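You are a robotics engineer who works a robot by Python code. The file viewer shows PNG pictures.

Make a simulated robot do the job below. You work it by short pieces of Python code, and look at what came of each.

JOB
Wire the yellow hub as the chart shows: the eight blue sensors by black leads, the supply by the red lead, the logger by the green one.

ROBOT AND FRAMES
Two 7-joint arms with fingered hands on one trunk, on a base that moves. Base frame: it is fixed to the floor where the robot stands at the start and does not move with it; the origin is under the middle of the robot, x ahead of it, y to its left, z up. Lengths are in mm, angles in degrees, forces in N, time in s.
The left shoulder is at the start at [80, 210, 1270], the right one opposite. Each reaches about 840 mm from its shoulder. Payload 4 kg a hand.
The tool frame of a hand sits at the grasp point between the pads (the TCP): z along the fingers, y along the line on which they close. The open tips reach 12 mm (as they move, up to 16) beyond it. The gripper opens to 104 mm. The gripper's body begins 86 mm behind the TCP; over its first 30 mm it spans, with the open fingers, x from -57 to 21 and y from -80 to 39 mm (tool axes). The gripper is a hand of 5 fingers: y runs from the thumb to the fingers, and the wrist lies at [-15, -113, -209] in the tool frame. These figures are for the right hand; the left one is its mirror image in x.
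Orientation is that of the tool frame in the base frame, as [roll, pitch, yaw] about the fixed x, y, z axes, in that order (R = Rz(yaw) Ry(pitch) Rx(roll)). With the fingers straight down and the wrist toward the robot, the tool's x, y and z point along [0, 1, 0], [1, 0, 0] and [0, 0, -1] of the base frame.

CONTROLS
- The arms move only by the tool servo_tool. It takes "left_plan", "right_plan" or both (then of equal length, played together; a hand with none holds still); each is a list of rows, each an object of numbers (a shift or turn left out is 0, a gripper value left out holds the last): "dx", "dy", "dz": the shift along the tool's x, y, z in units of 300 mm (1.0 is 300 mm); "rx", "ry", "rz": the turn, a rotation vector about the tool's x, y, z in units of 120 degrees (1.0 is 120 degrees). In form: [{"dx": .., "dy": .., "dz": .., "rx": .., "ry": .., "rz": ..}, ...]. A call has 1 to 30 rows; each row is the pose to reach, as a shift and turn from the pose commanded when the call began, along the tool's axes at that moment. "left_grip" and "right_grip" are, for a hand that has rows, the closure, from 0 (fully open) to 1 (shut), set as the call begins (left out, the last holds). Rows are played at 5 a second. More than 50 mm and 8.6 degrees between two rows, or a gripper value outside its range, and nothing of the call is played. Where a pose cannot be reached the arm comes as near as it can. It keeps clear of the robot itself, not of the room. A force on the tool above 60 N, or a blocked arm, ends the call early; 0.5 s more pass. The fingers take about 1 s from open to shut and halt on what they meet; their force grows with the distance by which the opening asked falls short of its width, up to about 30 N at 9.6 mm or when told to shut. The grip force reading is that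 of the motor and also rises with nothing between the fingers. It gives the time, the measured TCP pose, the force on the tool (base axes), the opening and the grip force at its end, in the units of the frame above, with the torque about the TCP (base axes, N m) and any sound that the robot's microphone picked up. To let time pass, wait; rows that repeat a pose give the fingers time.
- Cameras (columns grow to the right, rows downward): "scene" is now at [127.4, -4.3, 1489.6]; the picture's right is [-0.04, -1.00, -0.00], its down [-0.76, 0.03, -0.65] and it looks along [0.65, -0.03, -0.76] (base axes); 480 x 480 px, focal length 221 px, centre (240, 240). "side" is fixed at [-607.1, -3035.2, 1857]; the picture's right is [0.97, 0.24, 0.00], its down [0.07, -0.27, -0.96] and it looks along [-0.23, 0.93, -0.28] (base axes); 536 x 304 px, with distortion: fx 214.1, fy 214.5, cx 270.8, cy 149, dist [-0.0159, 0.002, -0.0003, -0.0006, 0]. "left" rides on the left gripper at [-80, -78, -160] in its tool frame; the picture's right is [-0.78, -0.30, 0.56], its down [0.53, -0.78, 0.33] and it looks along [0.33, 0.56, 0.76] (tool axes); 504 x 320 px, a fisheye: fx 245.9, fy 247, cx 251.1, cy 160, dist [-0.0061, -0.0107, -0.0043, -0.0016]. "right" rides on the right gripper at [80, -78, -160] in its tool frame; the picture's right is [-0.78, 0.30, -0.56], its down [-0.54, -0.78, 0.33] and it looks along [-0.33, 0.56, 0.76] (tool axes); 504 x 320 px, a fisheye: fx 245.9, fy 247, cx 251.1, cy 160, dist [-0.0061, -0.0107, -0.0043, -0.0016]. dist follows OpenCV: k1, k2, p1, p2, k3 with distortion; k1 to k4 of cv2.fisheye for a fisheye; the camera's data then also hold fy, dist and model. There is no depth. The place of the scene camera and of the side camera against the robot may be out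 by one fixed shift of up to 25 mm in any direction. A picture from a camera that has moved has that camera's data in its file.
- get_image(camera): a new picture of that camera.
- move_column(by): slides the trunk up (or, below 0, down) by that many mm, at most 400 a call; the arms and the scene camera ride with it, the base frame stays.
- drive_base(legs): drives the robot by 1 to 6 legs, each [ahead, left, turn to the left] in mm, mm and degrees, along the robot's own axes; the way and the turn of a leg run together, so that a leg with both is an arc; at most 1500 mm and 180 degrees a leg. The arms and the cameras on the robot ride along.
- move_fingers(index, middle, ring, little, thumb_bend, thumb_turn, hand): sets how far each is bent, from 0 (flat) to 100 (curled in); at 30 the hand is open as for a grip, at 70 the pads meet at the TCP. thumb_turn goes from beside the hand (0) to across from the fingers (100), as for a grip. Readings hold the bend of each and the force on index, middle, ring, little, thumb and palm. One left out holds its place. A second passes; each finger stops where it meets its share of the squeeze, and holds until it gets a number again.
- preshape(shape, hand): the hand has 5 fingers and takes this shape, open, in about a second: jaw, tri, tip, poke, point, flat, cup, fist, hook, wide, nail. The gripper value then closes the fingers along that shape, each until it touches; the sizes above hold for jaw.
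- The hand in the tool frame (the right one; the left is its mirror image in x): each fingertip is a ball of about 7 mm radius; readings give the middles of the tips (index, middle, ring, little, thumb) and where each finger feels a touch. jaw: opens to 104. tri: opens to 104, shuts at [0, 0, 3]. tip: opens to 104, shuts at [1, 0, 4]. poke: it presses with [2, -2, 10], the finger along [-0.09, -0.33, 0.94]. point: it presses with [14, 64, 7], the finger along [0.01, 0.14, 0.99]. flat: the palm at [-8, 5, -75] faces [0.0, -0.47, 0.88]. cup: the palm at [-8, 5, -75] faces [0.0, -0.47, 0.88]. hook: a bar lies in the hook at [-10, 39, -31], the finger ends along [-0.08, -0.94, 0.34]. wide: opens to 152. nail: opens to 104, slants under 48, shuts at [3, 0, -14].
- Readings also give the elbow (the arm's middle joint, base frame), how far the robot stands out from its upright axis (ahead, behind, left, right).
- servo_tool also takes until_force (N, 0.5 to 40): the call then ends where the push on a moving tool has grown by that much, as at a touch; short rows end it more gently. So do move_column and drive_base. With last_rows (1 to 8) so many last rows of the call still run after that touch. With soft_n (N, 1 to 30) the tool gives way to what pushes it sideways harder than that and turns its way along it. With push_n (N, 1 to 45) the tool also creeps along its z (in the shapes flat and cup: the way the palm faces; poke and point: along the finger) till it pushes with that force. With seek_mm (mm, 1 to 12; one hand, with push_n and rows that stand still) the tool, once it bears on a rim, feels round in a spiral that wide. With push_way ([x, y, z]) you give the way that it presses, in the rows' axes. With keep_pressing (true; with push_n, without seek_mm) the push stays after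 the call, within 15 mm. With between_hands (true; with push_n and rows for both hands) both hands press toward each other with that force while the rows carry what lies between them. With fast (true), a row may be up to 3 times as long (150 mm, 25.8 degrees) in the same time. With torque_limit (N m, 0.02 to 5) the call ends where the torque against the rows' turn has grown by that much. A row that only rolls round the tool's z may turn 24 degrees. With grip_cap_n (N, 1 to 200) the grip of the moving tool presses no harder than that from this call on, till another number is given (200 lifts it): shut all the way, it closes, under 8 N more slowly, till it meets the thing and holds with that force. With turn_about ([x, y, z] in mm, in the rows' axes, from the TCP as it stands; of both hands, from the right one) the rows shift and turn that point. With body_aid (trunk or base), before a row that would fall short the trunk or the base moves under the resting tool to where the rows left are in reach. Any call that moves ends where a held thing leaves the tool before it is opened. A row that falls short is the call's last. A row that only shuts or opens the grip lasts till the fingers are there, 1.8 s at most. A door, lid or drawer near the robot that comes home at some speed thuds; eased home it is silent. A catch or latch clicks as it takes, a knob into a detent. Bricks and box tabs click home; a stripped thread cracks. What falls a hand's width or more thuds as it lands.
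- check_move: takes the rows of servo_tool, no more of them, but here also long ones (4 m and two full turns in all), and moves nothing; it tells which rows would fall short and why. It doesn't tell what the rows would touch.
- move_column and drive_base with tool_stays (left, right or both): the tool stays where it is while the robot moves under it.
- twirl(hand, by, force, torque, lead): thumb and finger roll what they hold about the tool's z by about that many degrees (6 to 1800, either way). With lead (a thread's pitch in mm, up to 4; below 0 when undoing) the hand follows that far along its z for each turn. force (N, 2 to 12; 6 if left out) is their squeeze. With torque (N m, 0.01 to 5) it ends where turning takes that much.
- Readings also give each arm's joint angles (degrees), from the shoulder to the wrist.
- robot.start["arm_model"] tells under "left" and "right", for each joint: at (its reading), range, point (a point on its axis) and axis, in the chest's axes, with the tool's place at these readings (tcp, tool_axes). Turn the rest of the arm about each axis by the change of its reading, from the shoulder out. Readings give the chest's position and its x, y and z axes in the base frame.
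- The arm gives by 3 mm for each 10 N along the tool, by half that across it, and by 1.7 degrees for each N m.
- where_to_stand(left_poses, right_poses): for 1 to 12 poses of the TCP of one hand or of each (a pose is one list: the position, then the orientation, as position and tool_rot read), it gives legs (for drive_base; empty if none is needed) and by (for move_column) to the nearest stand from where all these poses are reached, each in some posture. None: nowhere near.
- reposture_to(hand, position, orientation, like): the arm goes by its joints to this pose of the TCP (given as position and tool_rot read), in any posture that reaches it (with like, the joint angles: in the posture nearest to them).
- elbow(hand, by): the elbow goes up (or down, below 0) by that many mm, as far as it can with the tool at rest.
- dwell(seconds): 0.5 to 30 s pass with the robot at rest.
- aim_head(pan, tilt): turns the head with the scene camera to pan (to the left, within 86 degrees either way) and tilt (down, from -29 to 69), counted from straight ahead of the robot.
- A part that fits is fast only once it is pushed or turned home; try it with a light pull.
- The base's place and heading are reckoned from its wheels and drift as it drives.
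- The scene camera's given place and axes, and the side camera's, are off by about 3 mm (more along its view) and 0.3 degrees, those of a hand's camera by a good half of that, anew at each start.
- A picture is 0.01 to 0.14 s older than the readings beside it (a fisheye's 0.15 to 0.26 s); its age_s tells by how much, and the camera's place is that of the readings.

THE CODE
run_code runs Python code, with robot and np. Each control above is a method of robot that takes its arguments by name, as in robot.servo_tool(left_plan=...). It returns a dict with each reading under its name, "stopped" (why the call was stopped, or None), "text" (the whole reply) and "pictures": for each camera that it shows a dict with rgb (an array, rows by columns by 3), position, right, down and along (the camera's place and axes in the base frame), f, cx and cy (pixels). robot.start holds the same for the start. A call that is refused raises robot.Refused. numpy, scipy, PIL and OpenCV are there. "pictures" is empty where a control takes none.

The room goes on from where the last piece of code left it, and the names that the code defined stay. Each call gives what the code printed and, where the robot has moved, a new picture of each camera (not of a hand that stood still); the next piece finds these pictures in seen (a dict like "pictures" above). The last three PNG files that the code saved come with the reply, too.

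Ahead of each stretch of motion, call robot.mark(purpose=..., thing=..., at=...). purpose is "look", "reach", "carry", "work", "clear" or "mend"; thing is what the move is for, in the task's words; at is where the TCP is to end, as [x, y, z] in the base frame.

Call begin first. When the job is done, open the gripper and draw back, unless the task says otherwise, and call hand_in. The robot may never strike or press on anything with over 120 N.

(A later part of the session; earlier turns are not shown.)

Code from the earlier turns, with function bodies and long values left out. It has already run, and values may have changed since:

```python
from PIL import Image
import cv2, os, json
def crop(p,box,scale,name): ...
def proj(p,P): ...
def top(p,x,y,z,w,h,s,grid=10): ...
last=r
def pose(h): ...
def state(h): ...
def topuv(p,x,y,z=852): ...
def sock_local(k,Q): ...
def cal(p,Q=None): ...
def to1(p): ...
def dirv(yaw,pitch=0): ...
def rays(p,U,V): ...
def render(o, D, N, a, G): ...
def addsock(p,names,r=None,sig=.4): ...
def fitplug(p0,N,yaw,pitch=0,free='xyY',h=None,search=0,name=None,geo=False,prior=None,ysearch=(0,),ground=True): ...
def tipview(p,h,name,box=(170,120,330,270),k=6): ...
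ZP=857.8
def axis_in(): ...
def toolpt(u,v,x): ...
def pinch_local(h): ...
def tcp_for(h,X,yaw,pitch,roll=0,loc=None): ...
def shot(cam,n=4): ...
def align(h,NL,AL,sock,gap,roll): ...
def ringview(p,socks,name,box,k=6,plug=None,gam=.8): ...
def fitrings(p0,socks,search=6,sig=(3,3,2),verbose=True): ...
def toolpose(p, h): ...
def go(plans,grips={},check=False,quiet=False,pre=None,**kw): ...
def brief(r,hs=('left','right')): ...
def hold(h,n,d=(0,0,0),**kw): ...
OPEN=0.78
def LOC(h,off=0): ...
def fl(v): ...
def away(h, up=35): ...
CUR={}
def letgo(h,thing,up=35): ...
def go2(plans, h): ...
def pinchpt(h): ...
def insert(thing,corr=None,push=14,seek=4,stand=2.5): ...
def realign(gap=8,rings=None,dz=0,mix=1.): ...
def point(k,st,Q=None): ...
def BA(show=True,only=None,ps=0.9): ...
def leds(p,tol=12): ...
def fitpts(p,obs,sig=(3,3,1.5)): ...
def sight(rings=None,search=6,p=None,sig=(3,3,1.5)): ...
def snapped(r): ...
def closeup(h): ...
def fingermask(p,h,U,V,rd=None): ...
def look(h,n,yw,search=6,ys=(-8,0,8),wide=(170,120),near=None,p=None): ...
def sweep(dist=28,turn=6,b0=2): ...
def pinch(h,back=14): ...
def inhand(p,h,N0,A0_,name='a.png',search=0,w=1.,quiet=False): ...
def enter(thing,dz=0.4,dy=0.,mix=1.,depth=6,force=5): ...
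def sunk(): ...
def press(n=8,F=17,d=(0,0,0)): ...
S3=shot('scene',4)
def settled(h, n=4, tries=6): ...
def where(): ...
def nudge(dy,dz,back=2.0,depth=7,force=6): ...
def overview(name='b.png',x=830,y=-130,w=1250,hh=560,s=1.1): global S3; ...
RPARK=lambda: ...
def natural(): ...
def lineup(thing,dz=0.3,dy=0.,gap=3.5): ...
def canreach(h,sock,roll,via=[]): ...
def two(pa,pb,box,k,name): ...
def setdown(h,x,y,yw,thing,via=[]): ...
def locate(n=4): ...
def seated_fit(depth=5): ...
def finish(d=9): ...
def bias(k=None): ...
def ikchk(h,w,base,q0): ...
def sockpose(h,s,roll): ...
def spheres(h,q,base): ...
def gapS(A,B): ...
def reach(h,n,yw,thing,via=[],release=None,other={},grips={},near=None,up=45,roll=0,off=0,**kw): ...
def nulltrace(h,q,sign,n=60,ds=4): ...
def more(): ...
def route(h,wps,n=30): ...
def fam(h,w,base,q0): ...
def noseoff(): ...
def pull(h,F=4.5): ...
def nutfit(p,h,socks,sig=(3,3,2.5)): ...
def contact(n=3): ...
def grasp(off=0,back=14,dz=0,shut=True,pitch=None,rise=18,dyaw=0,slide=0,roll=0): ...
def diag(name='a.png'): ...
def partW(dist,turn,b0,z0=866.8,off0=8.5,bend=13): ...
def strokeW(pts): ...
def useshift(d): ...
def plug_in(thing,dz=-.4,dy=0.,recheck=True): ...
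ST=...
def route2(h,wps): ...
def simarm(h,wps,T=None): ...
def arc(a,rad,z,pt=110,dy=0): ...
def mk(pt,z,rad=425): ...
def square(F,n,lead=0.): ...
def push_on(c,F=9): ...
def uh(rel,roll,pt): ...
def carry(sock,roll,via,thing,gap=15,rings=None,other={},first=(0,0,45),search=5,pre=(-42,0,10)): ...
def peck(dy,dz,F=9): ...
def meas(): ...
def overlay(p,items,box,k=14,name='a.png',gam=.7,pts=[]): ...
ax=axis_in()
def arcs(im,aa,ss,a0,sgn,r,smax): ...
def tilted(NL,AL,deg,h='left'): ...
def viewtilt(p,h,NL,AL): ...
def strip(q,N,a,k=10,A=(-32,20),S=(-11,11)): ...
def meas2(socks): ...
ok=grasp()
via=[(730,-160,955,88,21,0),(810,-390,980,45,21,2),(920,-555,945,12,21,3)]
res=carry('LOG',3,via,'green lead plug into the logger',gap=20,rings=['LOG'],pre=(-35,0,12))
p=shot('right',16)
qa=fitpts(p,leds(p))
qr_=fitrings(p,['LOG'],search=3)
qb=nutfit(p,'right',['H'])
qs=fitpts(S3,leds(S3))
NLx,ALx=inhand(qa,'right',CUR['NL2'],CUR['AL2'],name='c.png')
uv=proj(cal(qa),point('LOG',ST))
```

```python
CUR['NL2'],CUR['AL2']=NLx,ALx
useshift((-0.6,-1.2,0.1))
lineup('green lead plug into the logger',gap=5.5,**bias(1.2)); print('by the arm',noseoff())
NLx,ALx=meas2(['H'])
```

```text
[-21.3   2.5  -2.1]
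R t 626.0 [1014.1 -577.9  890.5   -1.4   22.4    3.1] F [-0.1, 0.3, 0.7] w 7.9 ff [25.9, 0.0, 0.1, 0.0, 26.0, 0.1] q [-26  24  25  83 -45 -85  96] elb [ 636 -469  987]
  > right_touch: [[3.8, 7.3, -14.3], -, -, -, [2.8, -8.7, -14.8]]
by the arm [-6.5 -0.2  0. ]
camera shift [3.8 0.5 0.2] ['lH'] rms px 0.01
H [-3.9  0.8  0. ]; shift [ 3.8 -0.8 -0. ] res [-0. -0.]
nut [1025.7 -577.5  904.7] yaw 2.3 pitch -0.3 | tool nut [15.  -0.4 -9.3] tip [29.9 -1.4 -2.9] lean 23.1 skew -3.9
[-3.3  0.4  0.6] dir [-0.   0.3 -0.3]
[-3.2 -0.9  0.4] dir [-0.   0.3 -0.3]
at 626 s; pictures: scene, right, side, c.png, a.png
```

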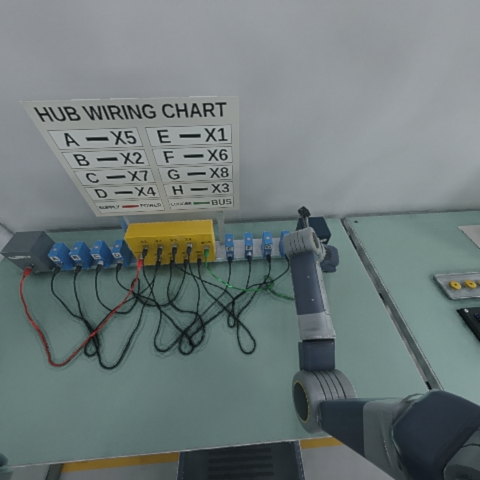

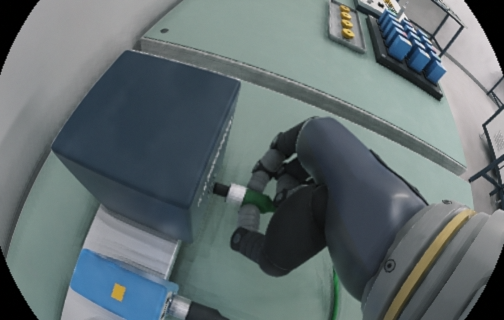

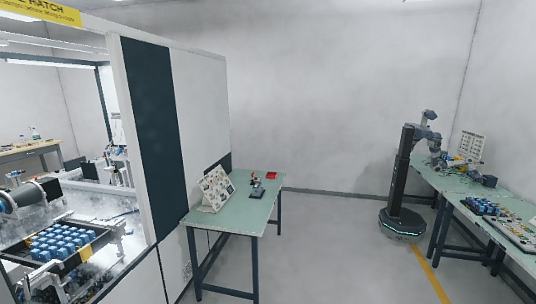

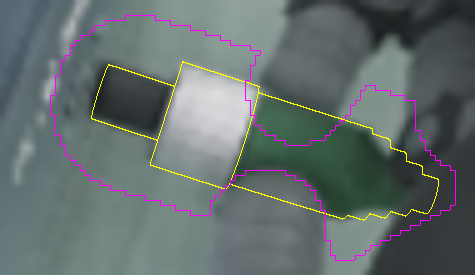

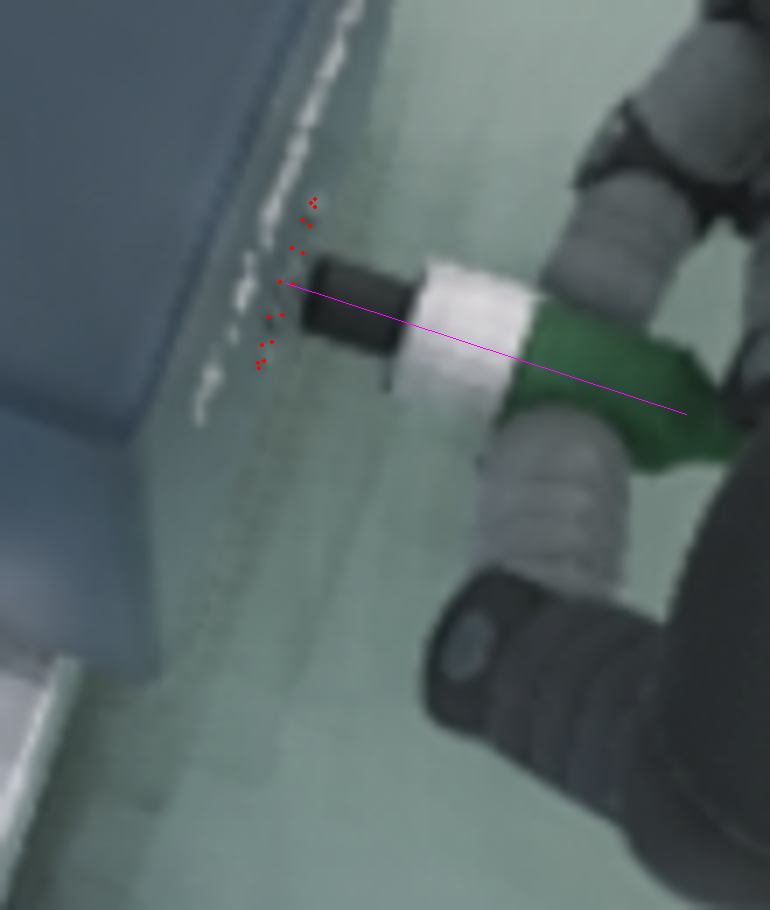

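```python
CUR['NL2'],CUR['AL2']=NLx,ALx
e=noseoff(); ey=np.cross([0,0,1],ax); c=-.35*ey+np.array([0,0,.4])
CUR['home']=CUR['home']+ey*e[1]+np.array([0,0,e[2]])+c+ax*(e[0]+3.8)
th=-pose('right')[1][:,1]; th-=(th@ax)*ax
hold('right',9,d=c,push_n=9,way=ax); d=sunk(); CUR['pull']=0
if d>4.2:
    s=square(19,8,1.2)
    if not s and noseoff()[0]>8: s=press(8,19,d=[th*1,th*2+(0,0,.5),th*2.5+(0,0,1)])
closeup('right'); print(CUR['pull'])
```

```text
R t 628.0 [1017.5 -577.7  892.3   -1.4   22.6    3. ] F [-8.9, 1.1, -0.7] w 8.1 ff [26.6, 0.1, 0.0, 0.0, 27.8, 0.1] q [-25  25  25  82 -45 -85  97] elb [ 638 -474  991]
  > right_mean force: [-7.47, 0.32, -0.83]
  > right_touch: [[3.1, 6.9, -15.2], -, -, -, [2.2, -7.7, -15.3]]
nose at (depth,left,up) [-0.4  0.4  1.5]
0
at 628 s; pictures: scene, right, side, a.png
```

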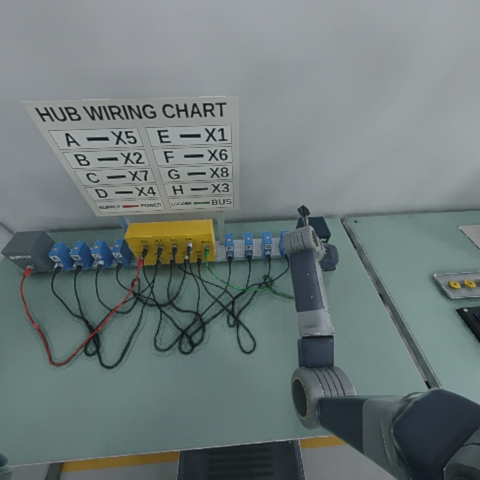

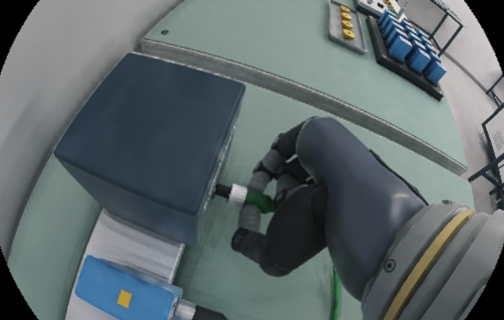

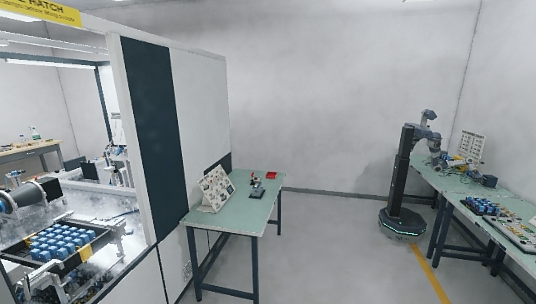

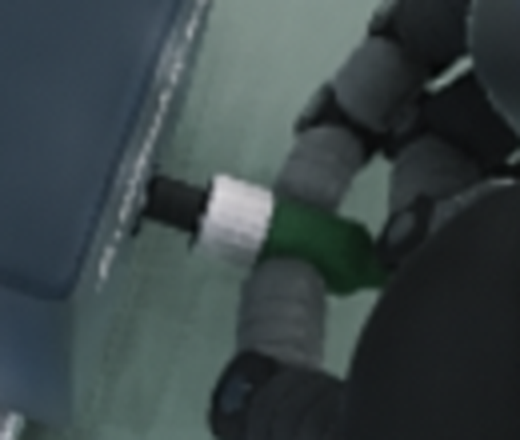

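```python
print(last['right_wrist_torque'],last['right_ft_force'])
NLy,ALy=meas2(['H'])
p=shot('right',20); qa=fitpts(p,leds(p)); viewtilt(qa,'right',NLy,ALy)
uv=proj(cal(qa),point('LOG',ST)); ringview(qa,['LOG'],'a.png',(int(uv[0]-18),int(uv[1]-22),int(uv[0]+36),int(uv[1]+26)),k=14,gam=.6)
P,R=toolpose(qa,'right'); print('socket - TCP',point('LOG',ST)-P,'nose - TCP',R@(NLy+16.2*ALy))
```

```text
[0.0, -0.17, 0.04] [-8.9, 1.1, -0.7]
camera shift [ 3.3 -0.   0.1] ['lH'] rms px 0.01
H [-3.3  1.2  0. ]; shift [ 3.2 -1.2 -0.1] res [-0. -0.]
nut [1028.1 -579.   904.8] yaw 2.5 pitch -1.3 | tool nut [13.6 -0.5 -9.8] tip [28.3 -1.6 -3.2] lean 24.1 skew -4.3
[-0.9 -1.   0.5] dir [-0.   0.5 -1.3]
[-0.9 -2.2  0.3] dir [-0.   0.5 -1.3]
camera shift [ 3.3 -0.   0.1] ['lH'] rms px 0.01
extra tilt away from camera: rear -4.4 front -3.9
socket - TCP [25.8  1.2 13.5] nose - TCP [24.9  0.2 14. ]
at 628 s; pictures: c.png, a.png
```

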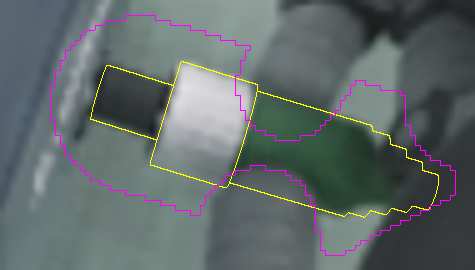

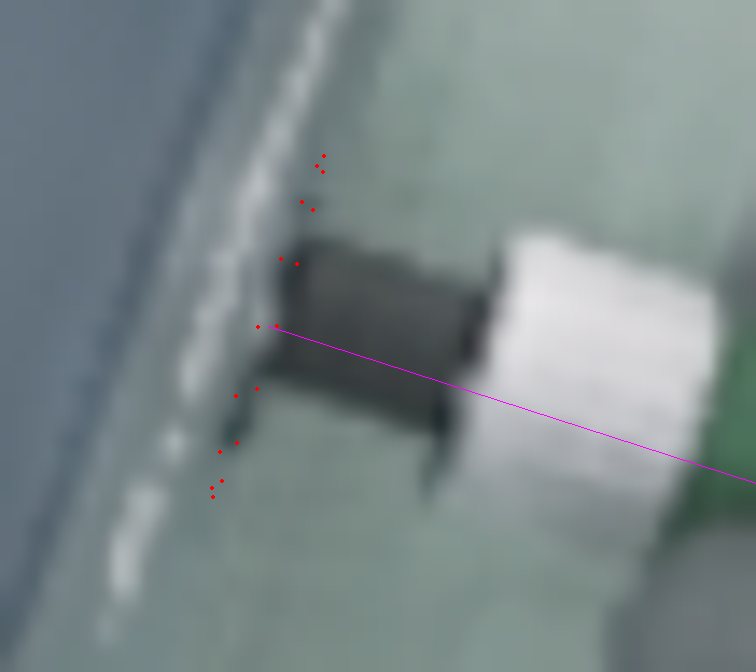

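```python
e=noseoff(); c=ey*.2+np.array([0,0,-2.5]); CUR['home']=CUR['home']+ey*e[1]+np.array([0,0,e[2]])+c+ax*(e[0]-.8)
robot.mark(purpose='mend',thing='green lead plug into the logger',at=fl(pose('right')[0]+c+ax*10))
hold('right',2,d=[-ax*6.5+c*.3,-ax*8.5+c]); e=noseoff(); print(e)
p=shot('right',8); qa=fitpts(p,leds(p)); NLx,ALx=inhand(qa,'right',CUR['NL2'],CUR['AL2'],name='c.png'); P,R=toolpose(qa,'right'); print(P+R@(NLx+16.2*ALx)-point('LOG',ST))
uv=proj(cal(qa),point('LOG',ST)); ringview(qa,['LOG'],'a.png',(int(uv[0]-18),int(uv[1]-22),int(uv[0]+36),int(uv[1]+26)),k=14,gam=.6)
```

```text
R t 628.9 [1012.7 -577.   888.    -1.1   22.5    3. ] F [0.0, -0.1, -0.4] w 8.0 ff [26.2, 0.0, 0.0, 0.0, 26.3, 0.0] q [-26  23  25  84 -45 -85  97] elb [ 631 -473  988]
  > right_touch: [[3.2, 7.7, -15.0], -, -, -, [4.2, -7.9, -14.9]]
[-3.9  0.8 -1.8]
camera shift [ 3.2 -1.3  0.1] ['lH'] rms px 0.01
nut [1026.  -578.6  904.3] yaw -0.6 pitch 1.4 | tool nut [16.   0.1 -9.6] tip [31.1 -0.2 -3.6] lean 21.5 skew -0.9
[-3.  -1.4  0.7]
at 629 s; pictures: scene, right, side, c.png, a.png
```

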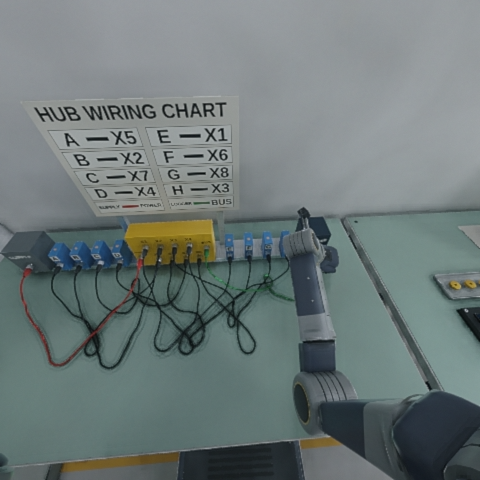

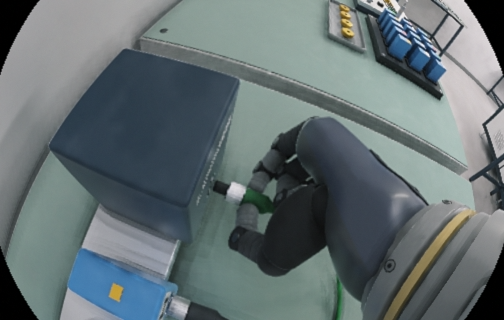

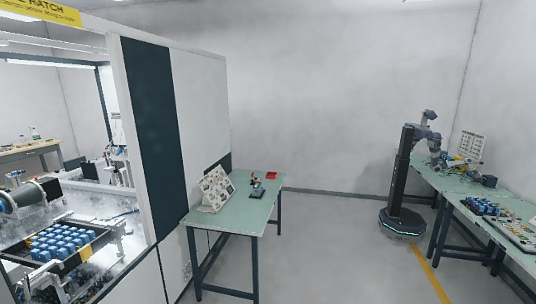

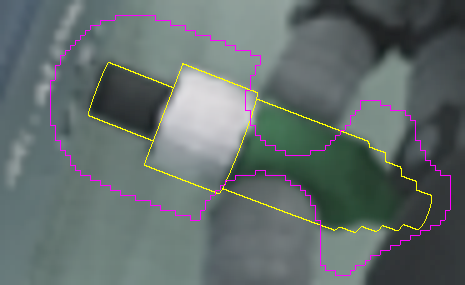

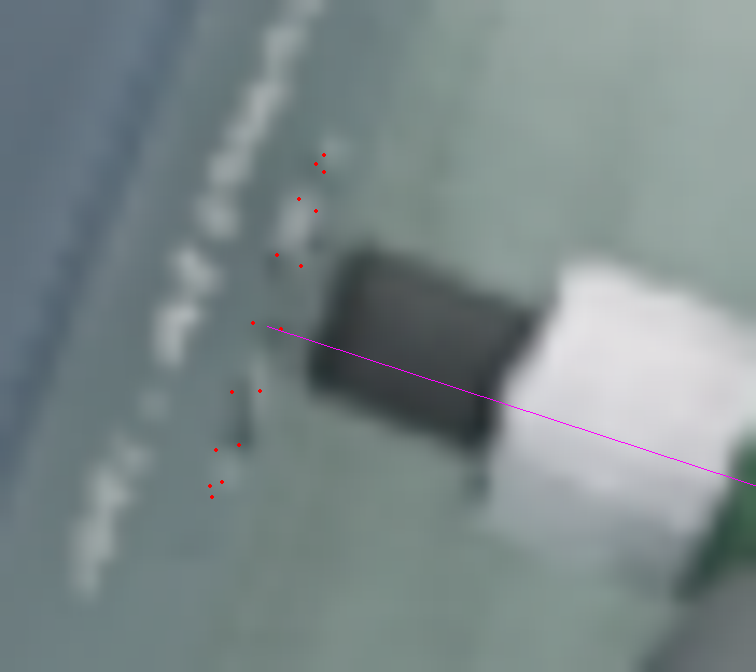

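```python
CUR['NL2'],CUR['AL2']=NLx,ALx; CUR['tipL']=NLx+16.2*ALx
c=ey*.9+np.array([0,0,-.6]); P,R=pose('right'); CUR['home']=P+R@CUR['tipL']+ax*3.2+c
robot.mark(purpose='work',thing='green lead plug into the logger',at=fl(P+c+ax*13))
hold('right',1,d=[c+ax*.3])
hold('right',7,push_n=8,way=ax); d=sunk(); CUR['pull']=0; print(last['right_wrist_torque'])
if d>4.0:
    s=square(19,8,1.2)
    if not s and noseoff()[0]>8: s=press(8,19,d=[th*1,th*2+(0,0,.5),th*2.5+(0,0,1)])
closeup('right'); print(CUR['pull'])
```

```text
R t 629.5 [1012.2 -577.2  888.4   -1.1   22.5    3. ] F [0.4, -0.2, 0.1] w 8.0 ff [26.3, 0.0, 0.1, 0.0, 26.4, 0.1] q [-26  23  25  83 -45 -85  97] elb [ 631 -473  988]
  > right_touch: [[3.5, 6.8, -14.7], -, -, -, [4.6, -8.2, -14.6]]
R t 631.1 [1020.8 -576.7  888.    -1.2   22.5    3. ] F [-4.7, 0.4, 0.8] w 8.1 ff [26.8, 0.0, 0.0, 0.1, 27.2, 0.0] q [-25  25  25  81 -45 -84  97] elb [ 639 -467  989]
  > right_mean force: [-2.71, 0.33, 0.28]
  > right_touch: [[3.9, 7.5, -15.3], -, -, -, [2.9, -7.9, -16.4]]
nose at (depth,left,up) [ 4.9 -0.9  0.6]
[0.0, -0.12, 0.01]
R t 633.1 [1025.9 -577.6  889.    -1.8   22.6    3.1] F [-16.6, -3.0, 0.0] w 8.8 ff [29.4, 0.1, 0.0, 0.0, 27.4, 0.0] q [-25  26  25  79 -46 -84  98] elb [ 648 -469  993]
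  > right_mean force: [-15.94, -1.96, 1.45]
  > right_touch: [[2.6, 7.3, -15.4], -, -, -, [1.9, -8.4, -15.7]]
nose at (depth,left,up) [ 9.9 -2.3  1.6]
R t 634.9 [1028.8 -576.5  889.    -2.2   22.5    3.1] F [-16.2, -6.5, 1.9] w 8.7 ff [31.3, 0.0, 0.0, 0.0, 26.2, 0.0] q [-24  28  25  78 -46 -84  98] elb [ 652 -464  997]
  > right_mean force: [-16.23, -5.65, 1.66]
  > right_touch: [[3.2, 7.6, -14.8], -, -, -, [1.0, -6.7, -16.8]]
  > heard: snap
nose at (depth,left,up) [12.9 -1.5  1.6]
R t 636.0 [1027.7 -576.3  890.3   -1.6   22.6    3.1] F [2.6, -3.8, -0.2] w 8.1 ff [30.2, 0.0, 0.0, 0.0, 25.8, 0.0] q [-25  26  25  80 -46 -84  97] elb [ 645 -465  993]
  > right_mean force: [2.4, -4.68, -0.57]
  > right_touch: [[3.6, 7.8, -14.4], -, -, -, [3.3, -7.9, -16.3]]
pull 2.2 N, gave 1.1 mm of 13.5
2.2365304129253785
at 636 s; pictures: scene, right, side, a.png
```

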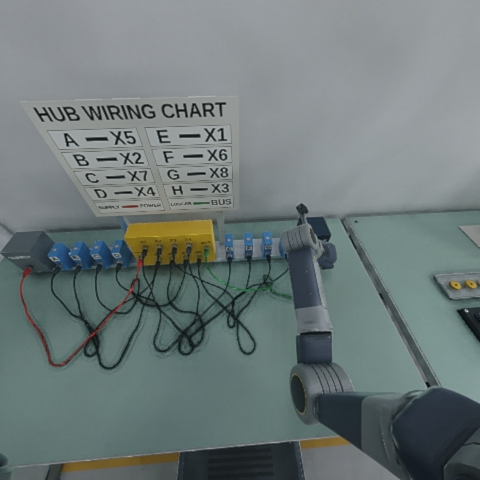

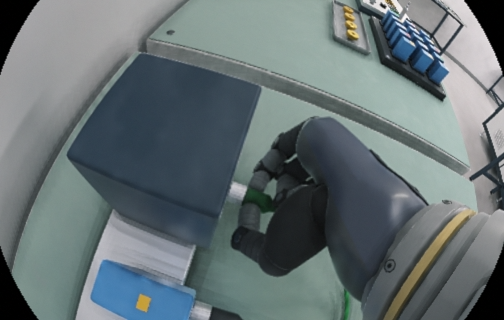

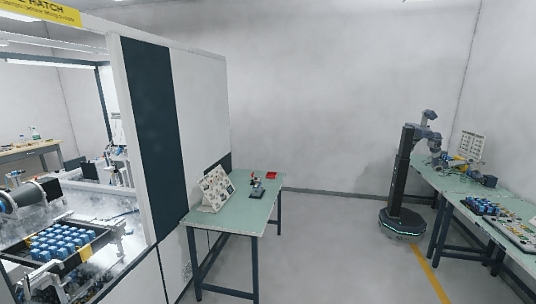

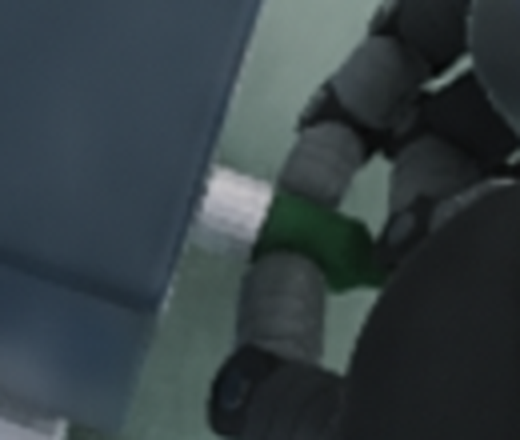

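```python
P0=pinchpt('right'); r=hold('right',4,d=[-ax*1.2-ey*1.2,-ax*2-ey*1.8]); print('gave',(P0-pinchpt('right'))@ax)
```

```text
R t 636.9 [1027.4 -576.4  889.6   -1.3   22.5    3.1] F [7.3, -2.8, -1.2] w 7.9 ff [28.6, 0.0, 0.0, 0.0, 26.1, 0.1] q [-25  26  25  81 -46 -84  97] elb [ 645 -468  994]
  > right_mean force: [6.79, -2.58, -0.59]
  > right_touch: [[4.0, 6.9, -14.6], -, -, -, [3.2, -7.8, -15.0]]
gave 0.2781881076771793
at 637 s; pictures: scene, side
```

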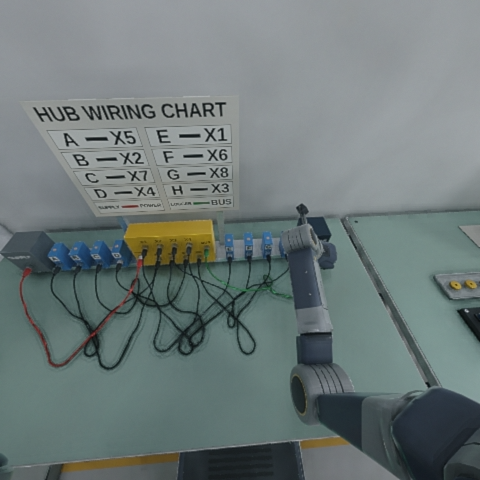

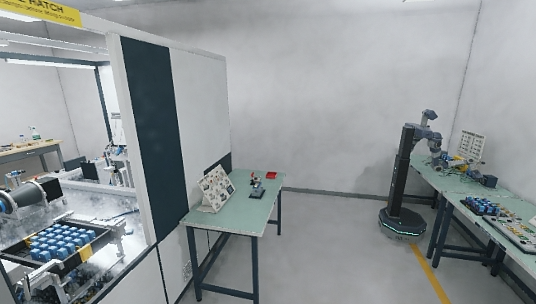

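```python
a=away('right',40); END=(790,-640,1030,60,21,0)
W1=[a,a+np.r_[-25,-3,25,3,0,0]]
chk=route2('right',W1+[(880,-610,1005,28,21,0),END]); print(chk)
if chk=='ok':
    robot.mark(purpose='clear',thing='green lead plug in the logger',at=fl(END[:3]))
    r=go({'right':W1},{'right':OPEN},pre=('right',[ax*3.5]*2),step=22,ease=False)
    if not r['stopped']:
        r=go({'right':[(880,-610,1005,28,21,0),END],'left':[state('left')]},{'right':0.0,'left':0.0},step=32,ang=7)
    print(r['stopped'])
```

```text
ok
R t 638.6 [ 975.6 -581.   951.3    2.    22.8    3. ] F [-0.4, 0.6, 0.1] w 23.4 ff [0.0, 0.0, 0.1, 0.0, 0.0, 0.0] q [-27  21  24  99 -43 -94  86] elb [ 622 -476  985]
R t 641.6 [ 791.5 -639.1 1030.    59.9   20.8   -0. ] F [0.5, 0.2, 0.0] w 96.4 ff [0.0, 0.0, 0.0, 0.0, 0.0, 0.0] q [   6    7   50  138   28 -111   -1] elb [ 568 -513  969]
L t 641.6 [ 855.7  250.6 1151.9  -30.1   45.     0.1] F [0.7, 0.3, 0.3] w 97.5 ff [0.1, 0.1, 0.0, 0.0, 0.0, 0.0] q [ 87  45 -22 100  53 -90  38] elb [ 543   95 1051]
None
at 642 s; pictures: scene, right, left, side
```

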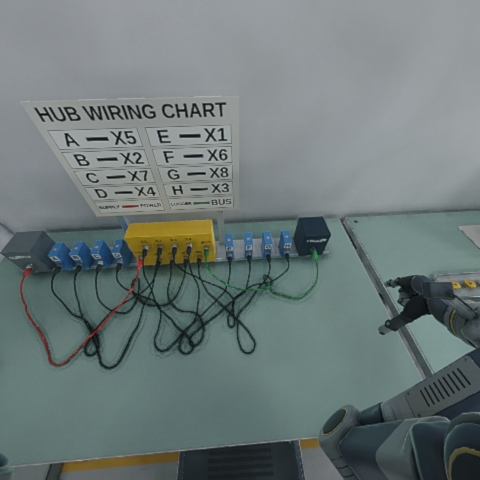

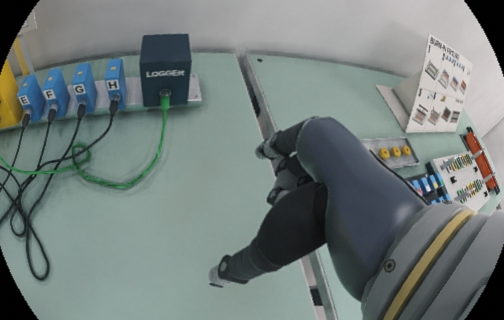

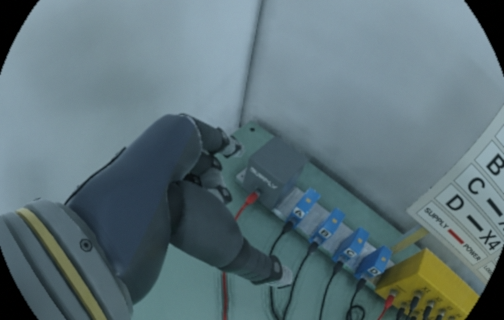

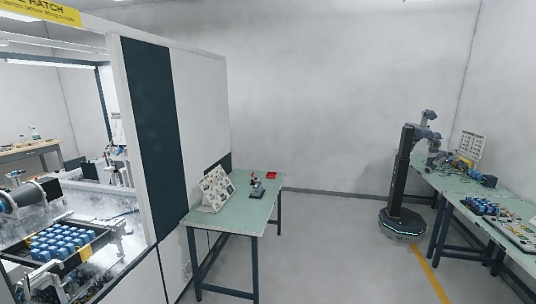

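```python
pS=shot('scene',30); qs=fitpts(pS,leds(pS))
crop(pS,(0,90,345,385),4,'a.png')
top(cal(qs),900,-120,ZP,1100,420,1.6,50).save('b.png')
SOCKS=['SUP','A','B','C','D','POWER']+['X%d'%i for i in range(1,9)]+['BUS','E','F','G','H','LOG']
items=[(point(s,ST)-6.3*ax,ax,(255,255,0)) for s in SOCKS]
overlay(qs,items[:11],(15,230,185,285),k=9,name='c1.png'); overlay(qs,items[5:],(160,230,330,285),k=9,name='c2.png')
A1,A2=Image.open('c1.png'),Image.open('c2.png'); W=Image.new('RGB',(A1.width,A1.height*2)); W.paste(A1,(0,0)); W.paste(A2,(0,A1.height)); os.remove('c1.png'); os.remove('c2.png'); W.save('c.png')
```

```text
camera shift [ 0.7 -1.2 -0.2] ['lC', 'lD'] rms px 0.10
at 645 s; pictures: a.png, b.png, c.png
```

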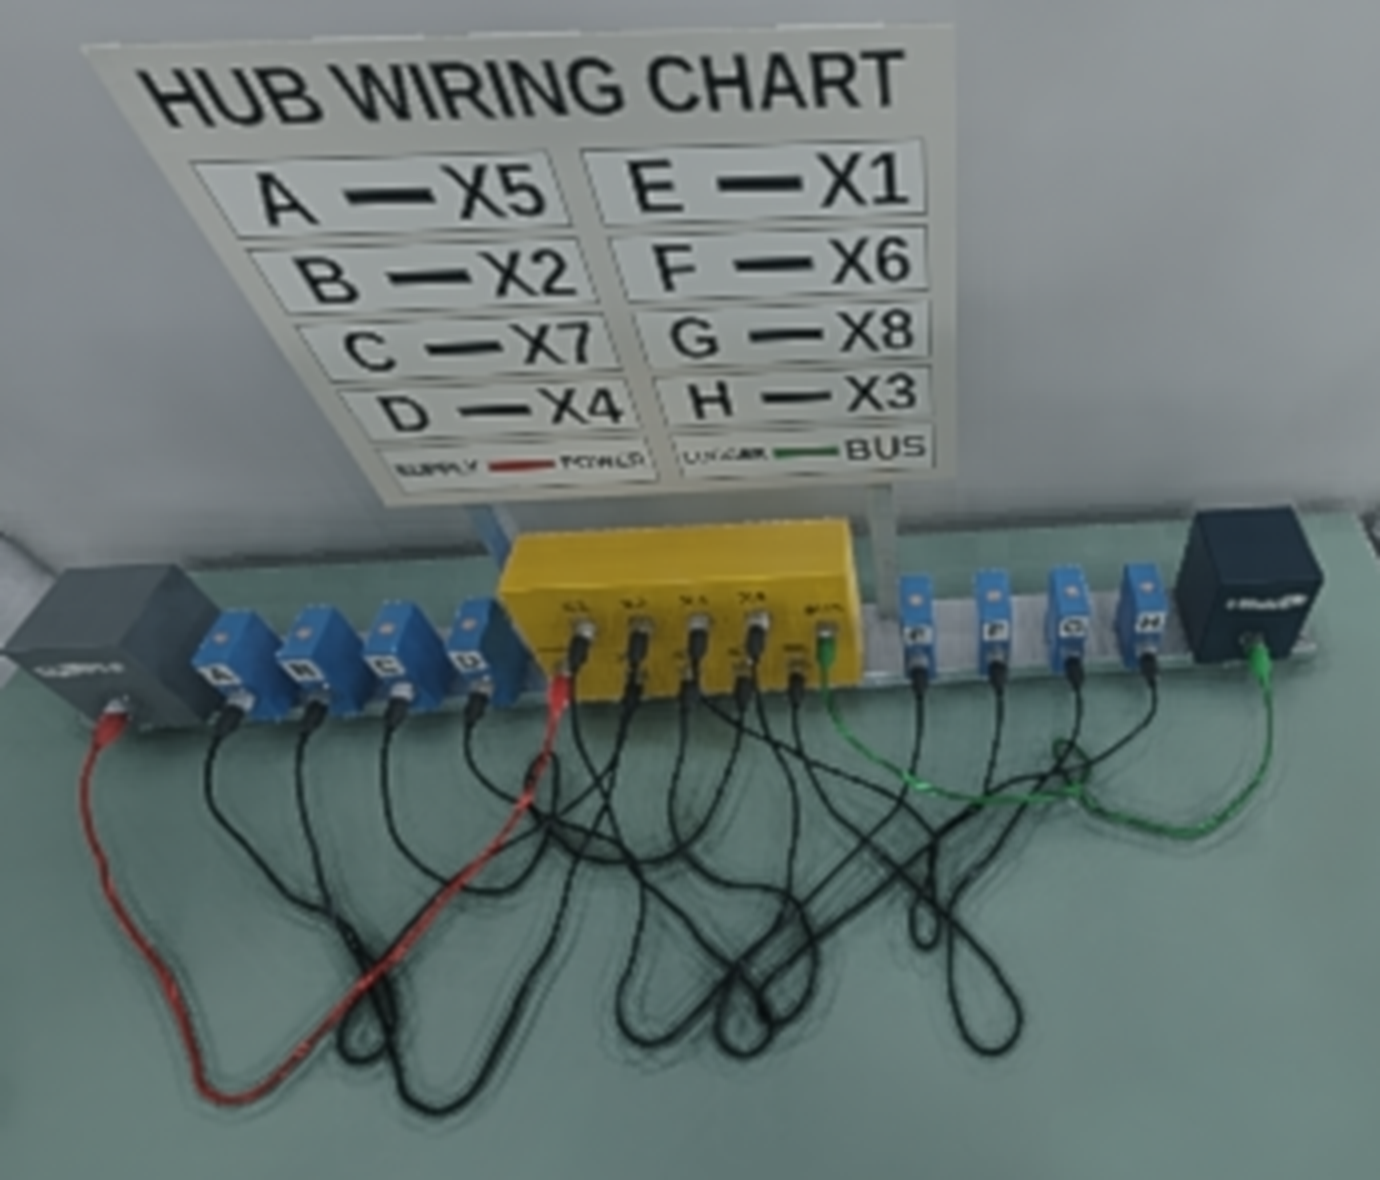

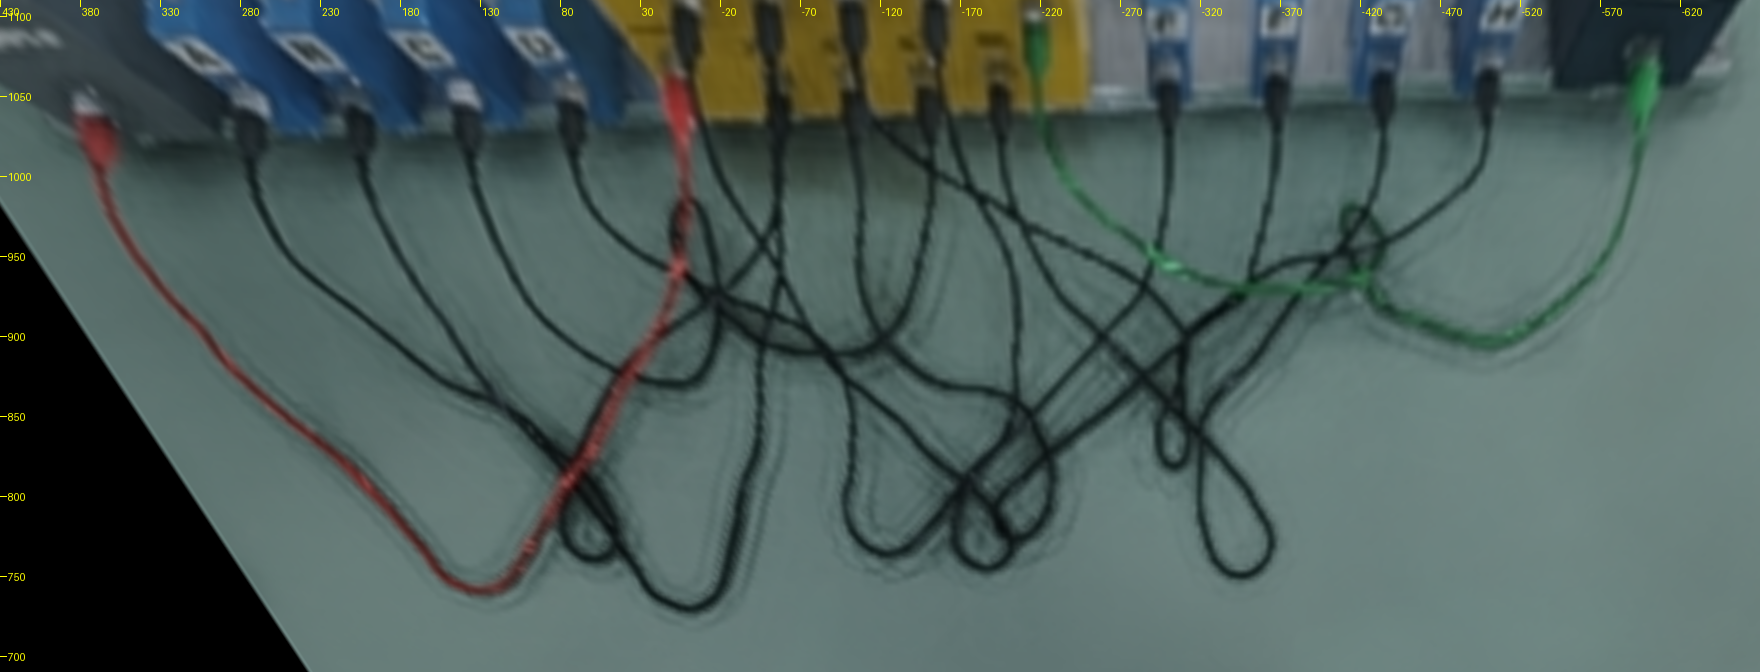

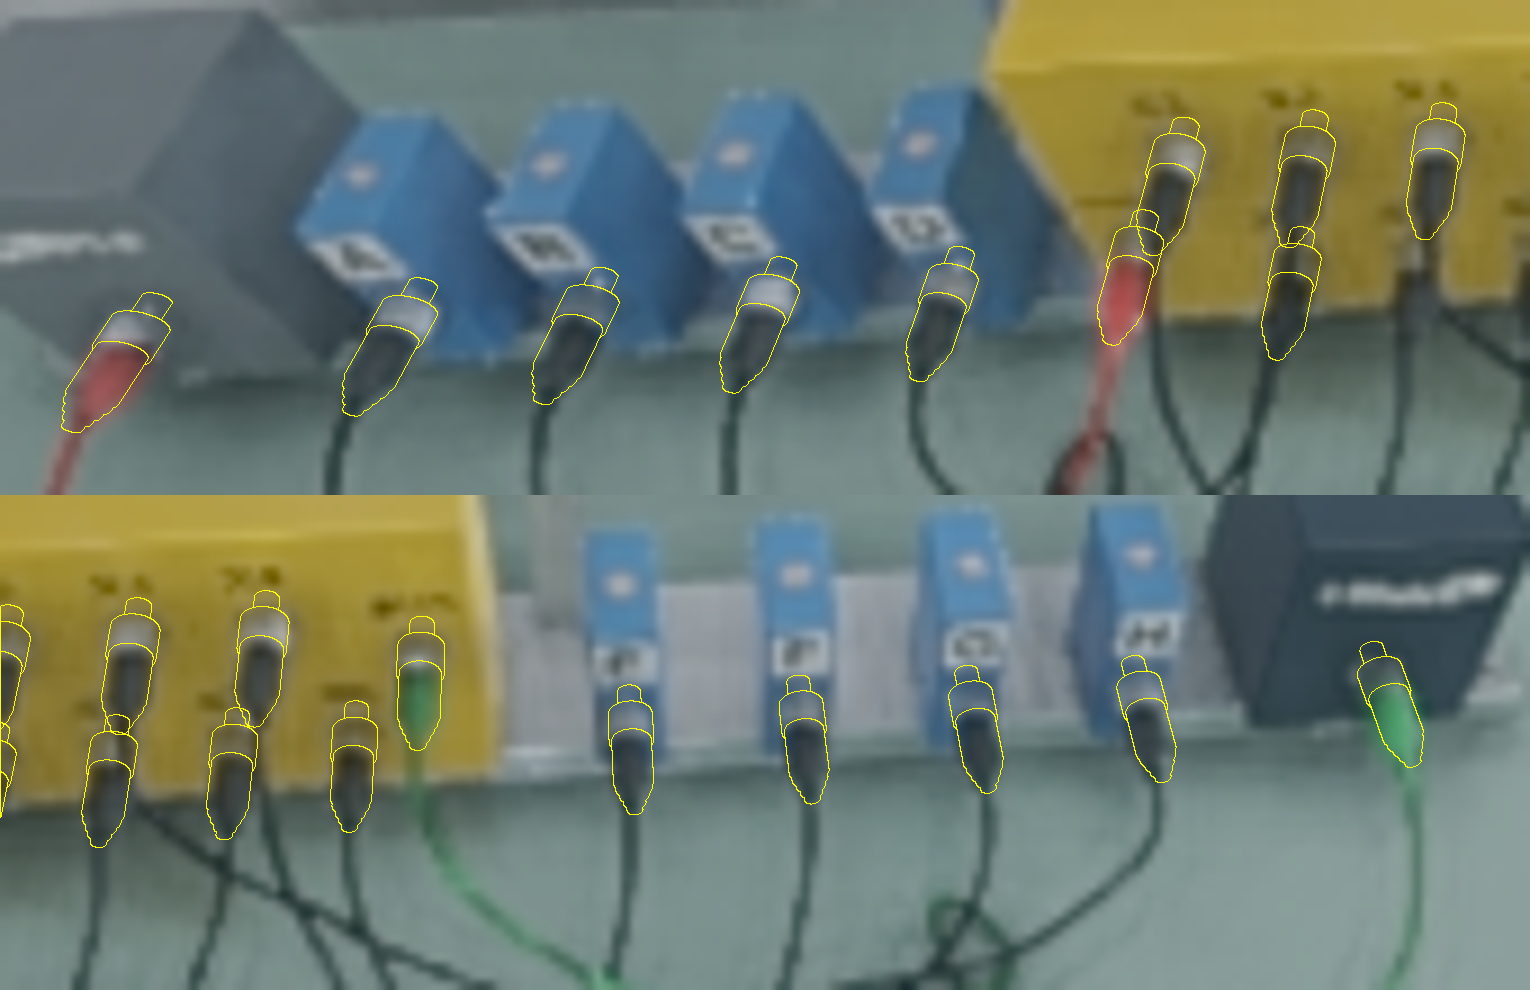

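```python
pR=shot('right',12); pL=shot('left',12)
crop(pR,(0,30,210,200),6,'a.png'); crop(pL,(225,150,460,320),6,'b.png')
print(last['left_ft_force'],last['right_ft_force'],last['left_width'],last['right_width'])
```

```text
[0.7, 0.3, 0.3] [0.5, 0.2, 0.0] 97.5 96.4
at 648 s; pictures: a.png, b.png
```

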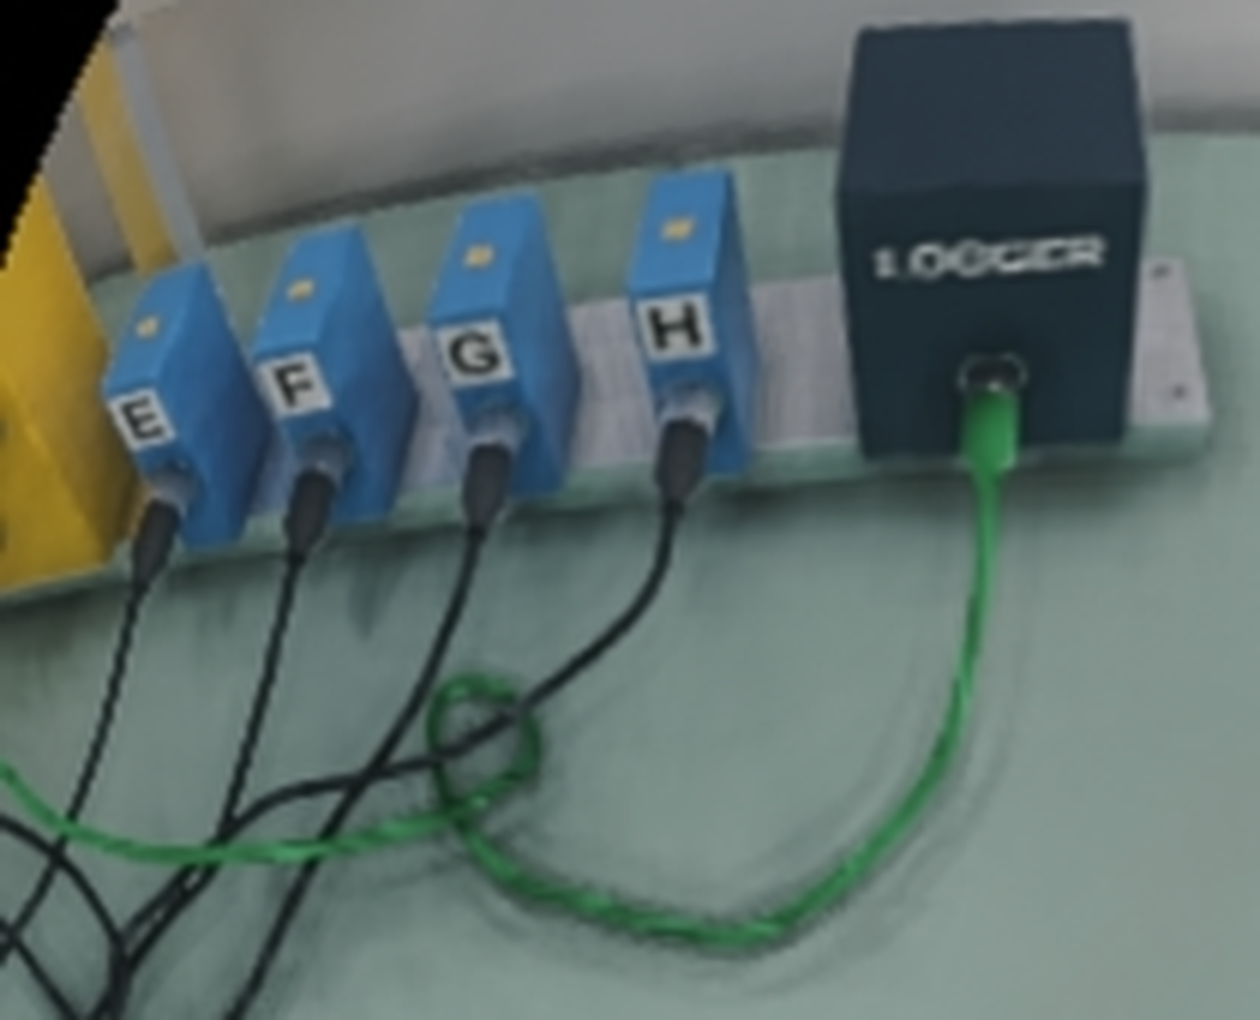

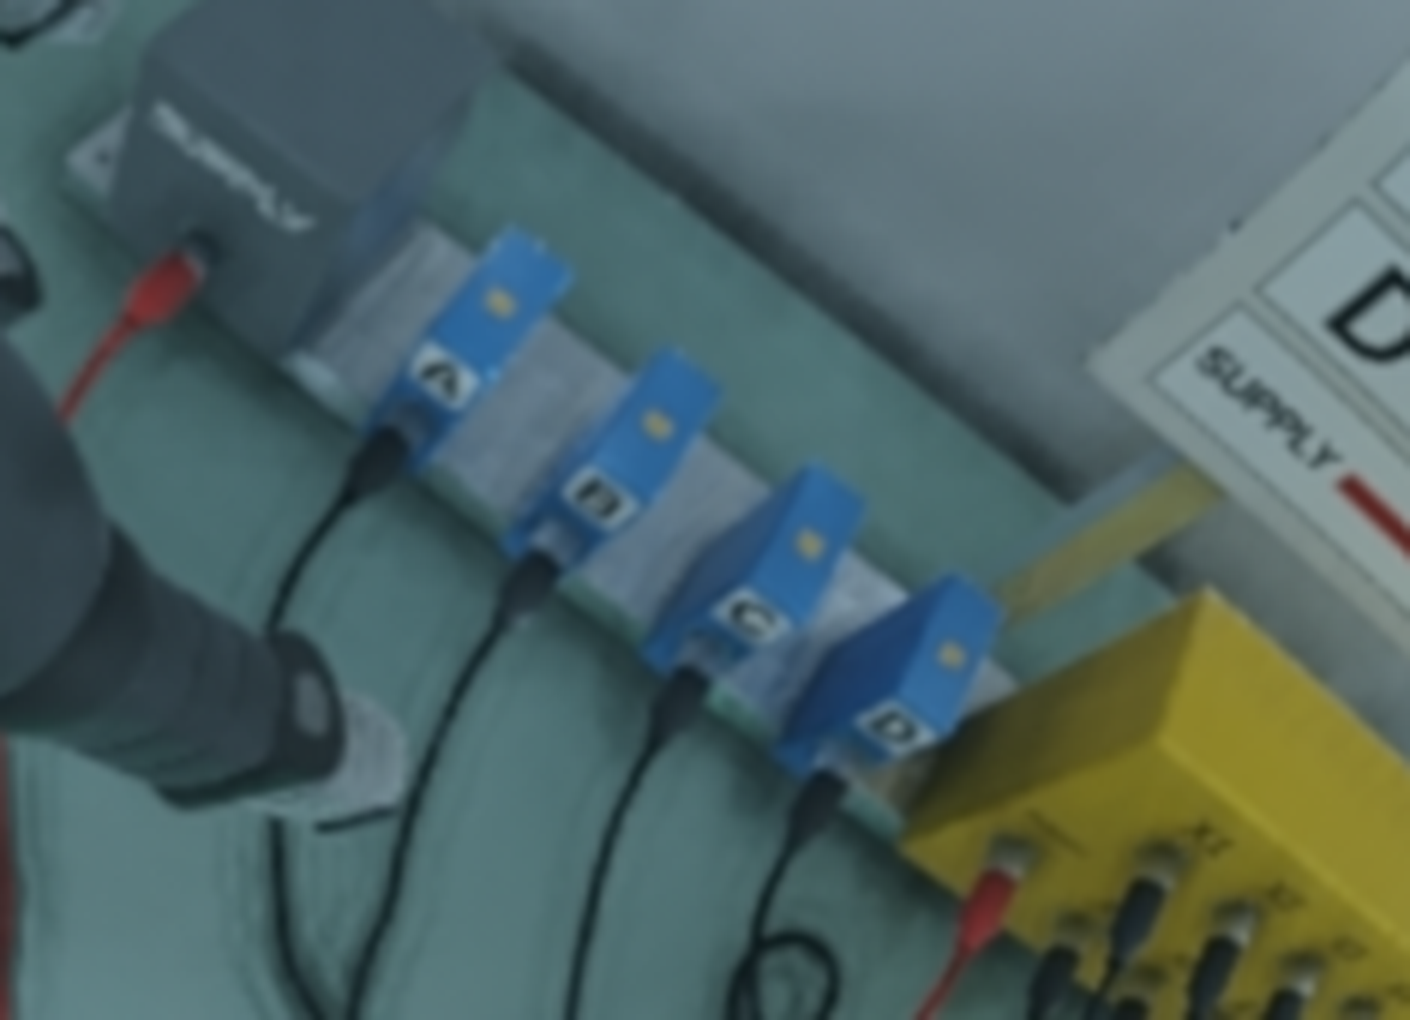

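Request:
hand_in()

```text
Handed in.
```

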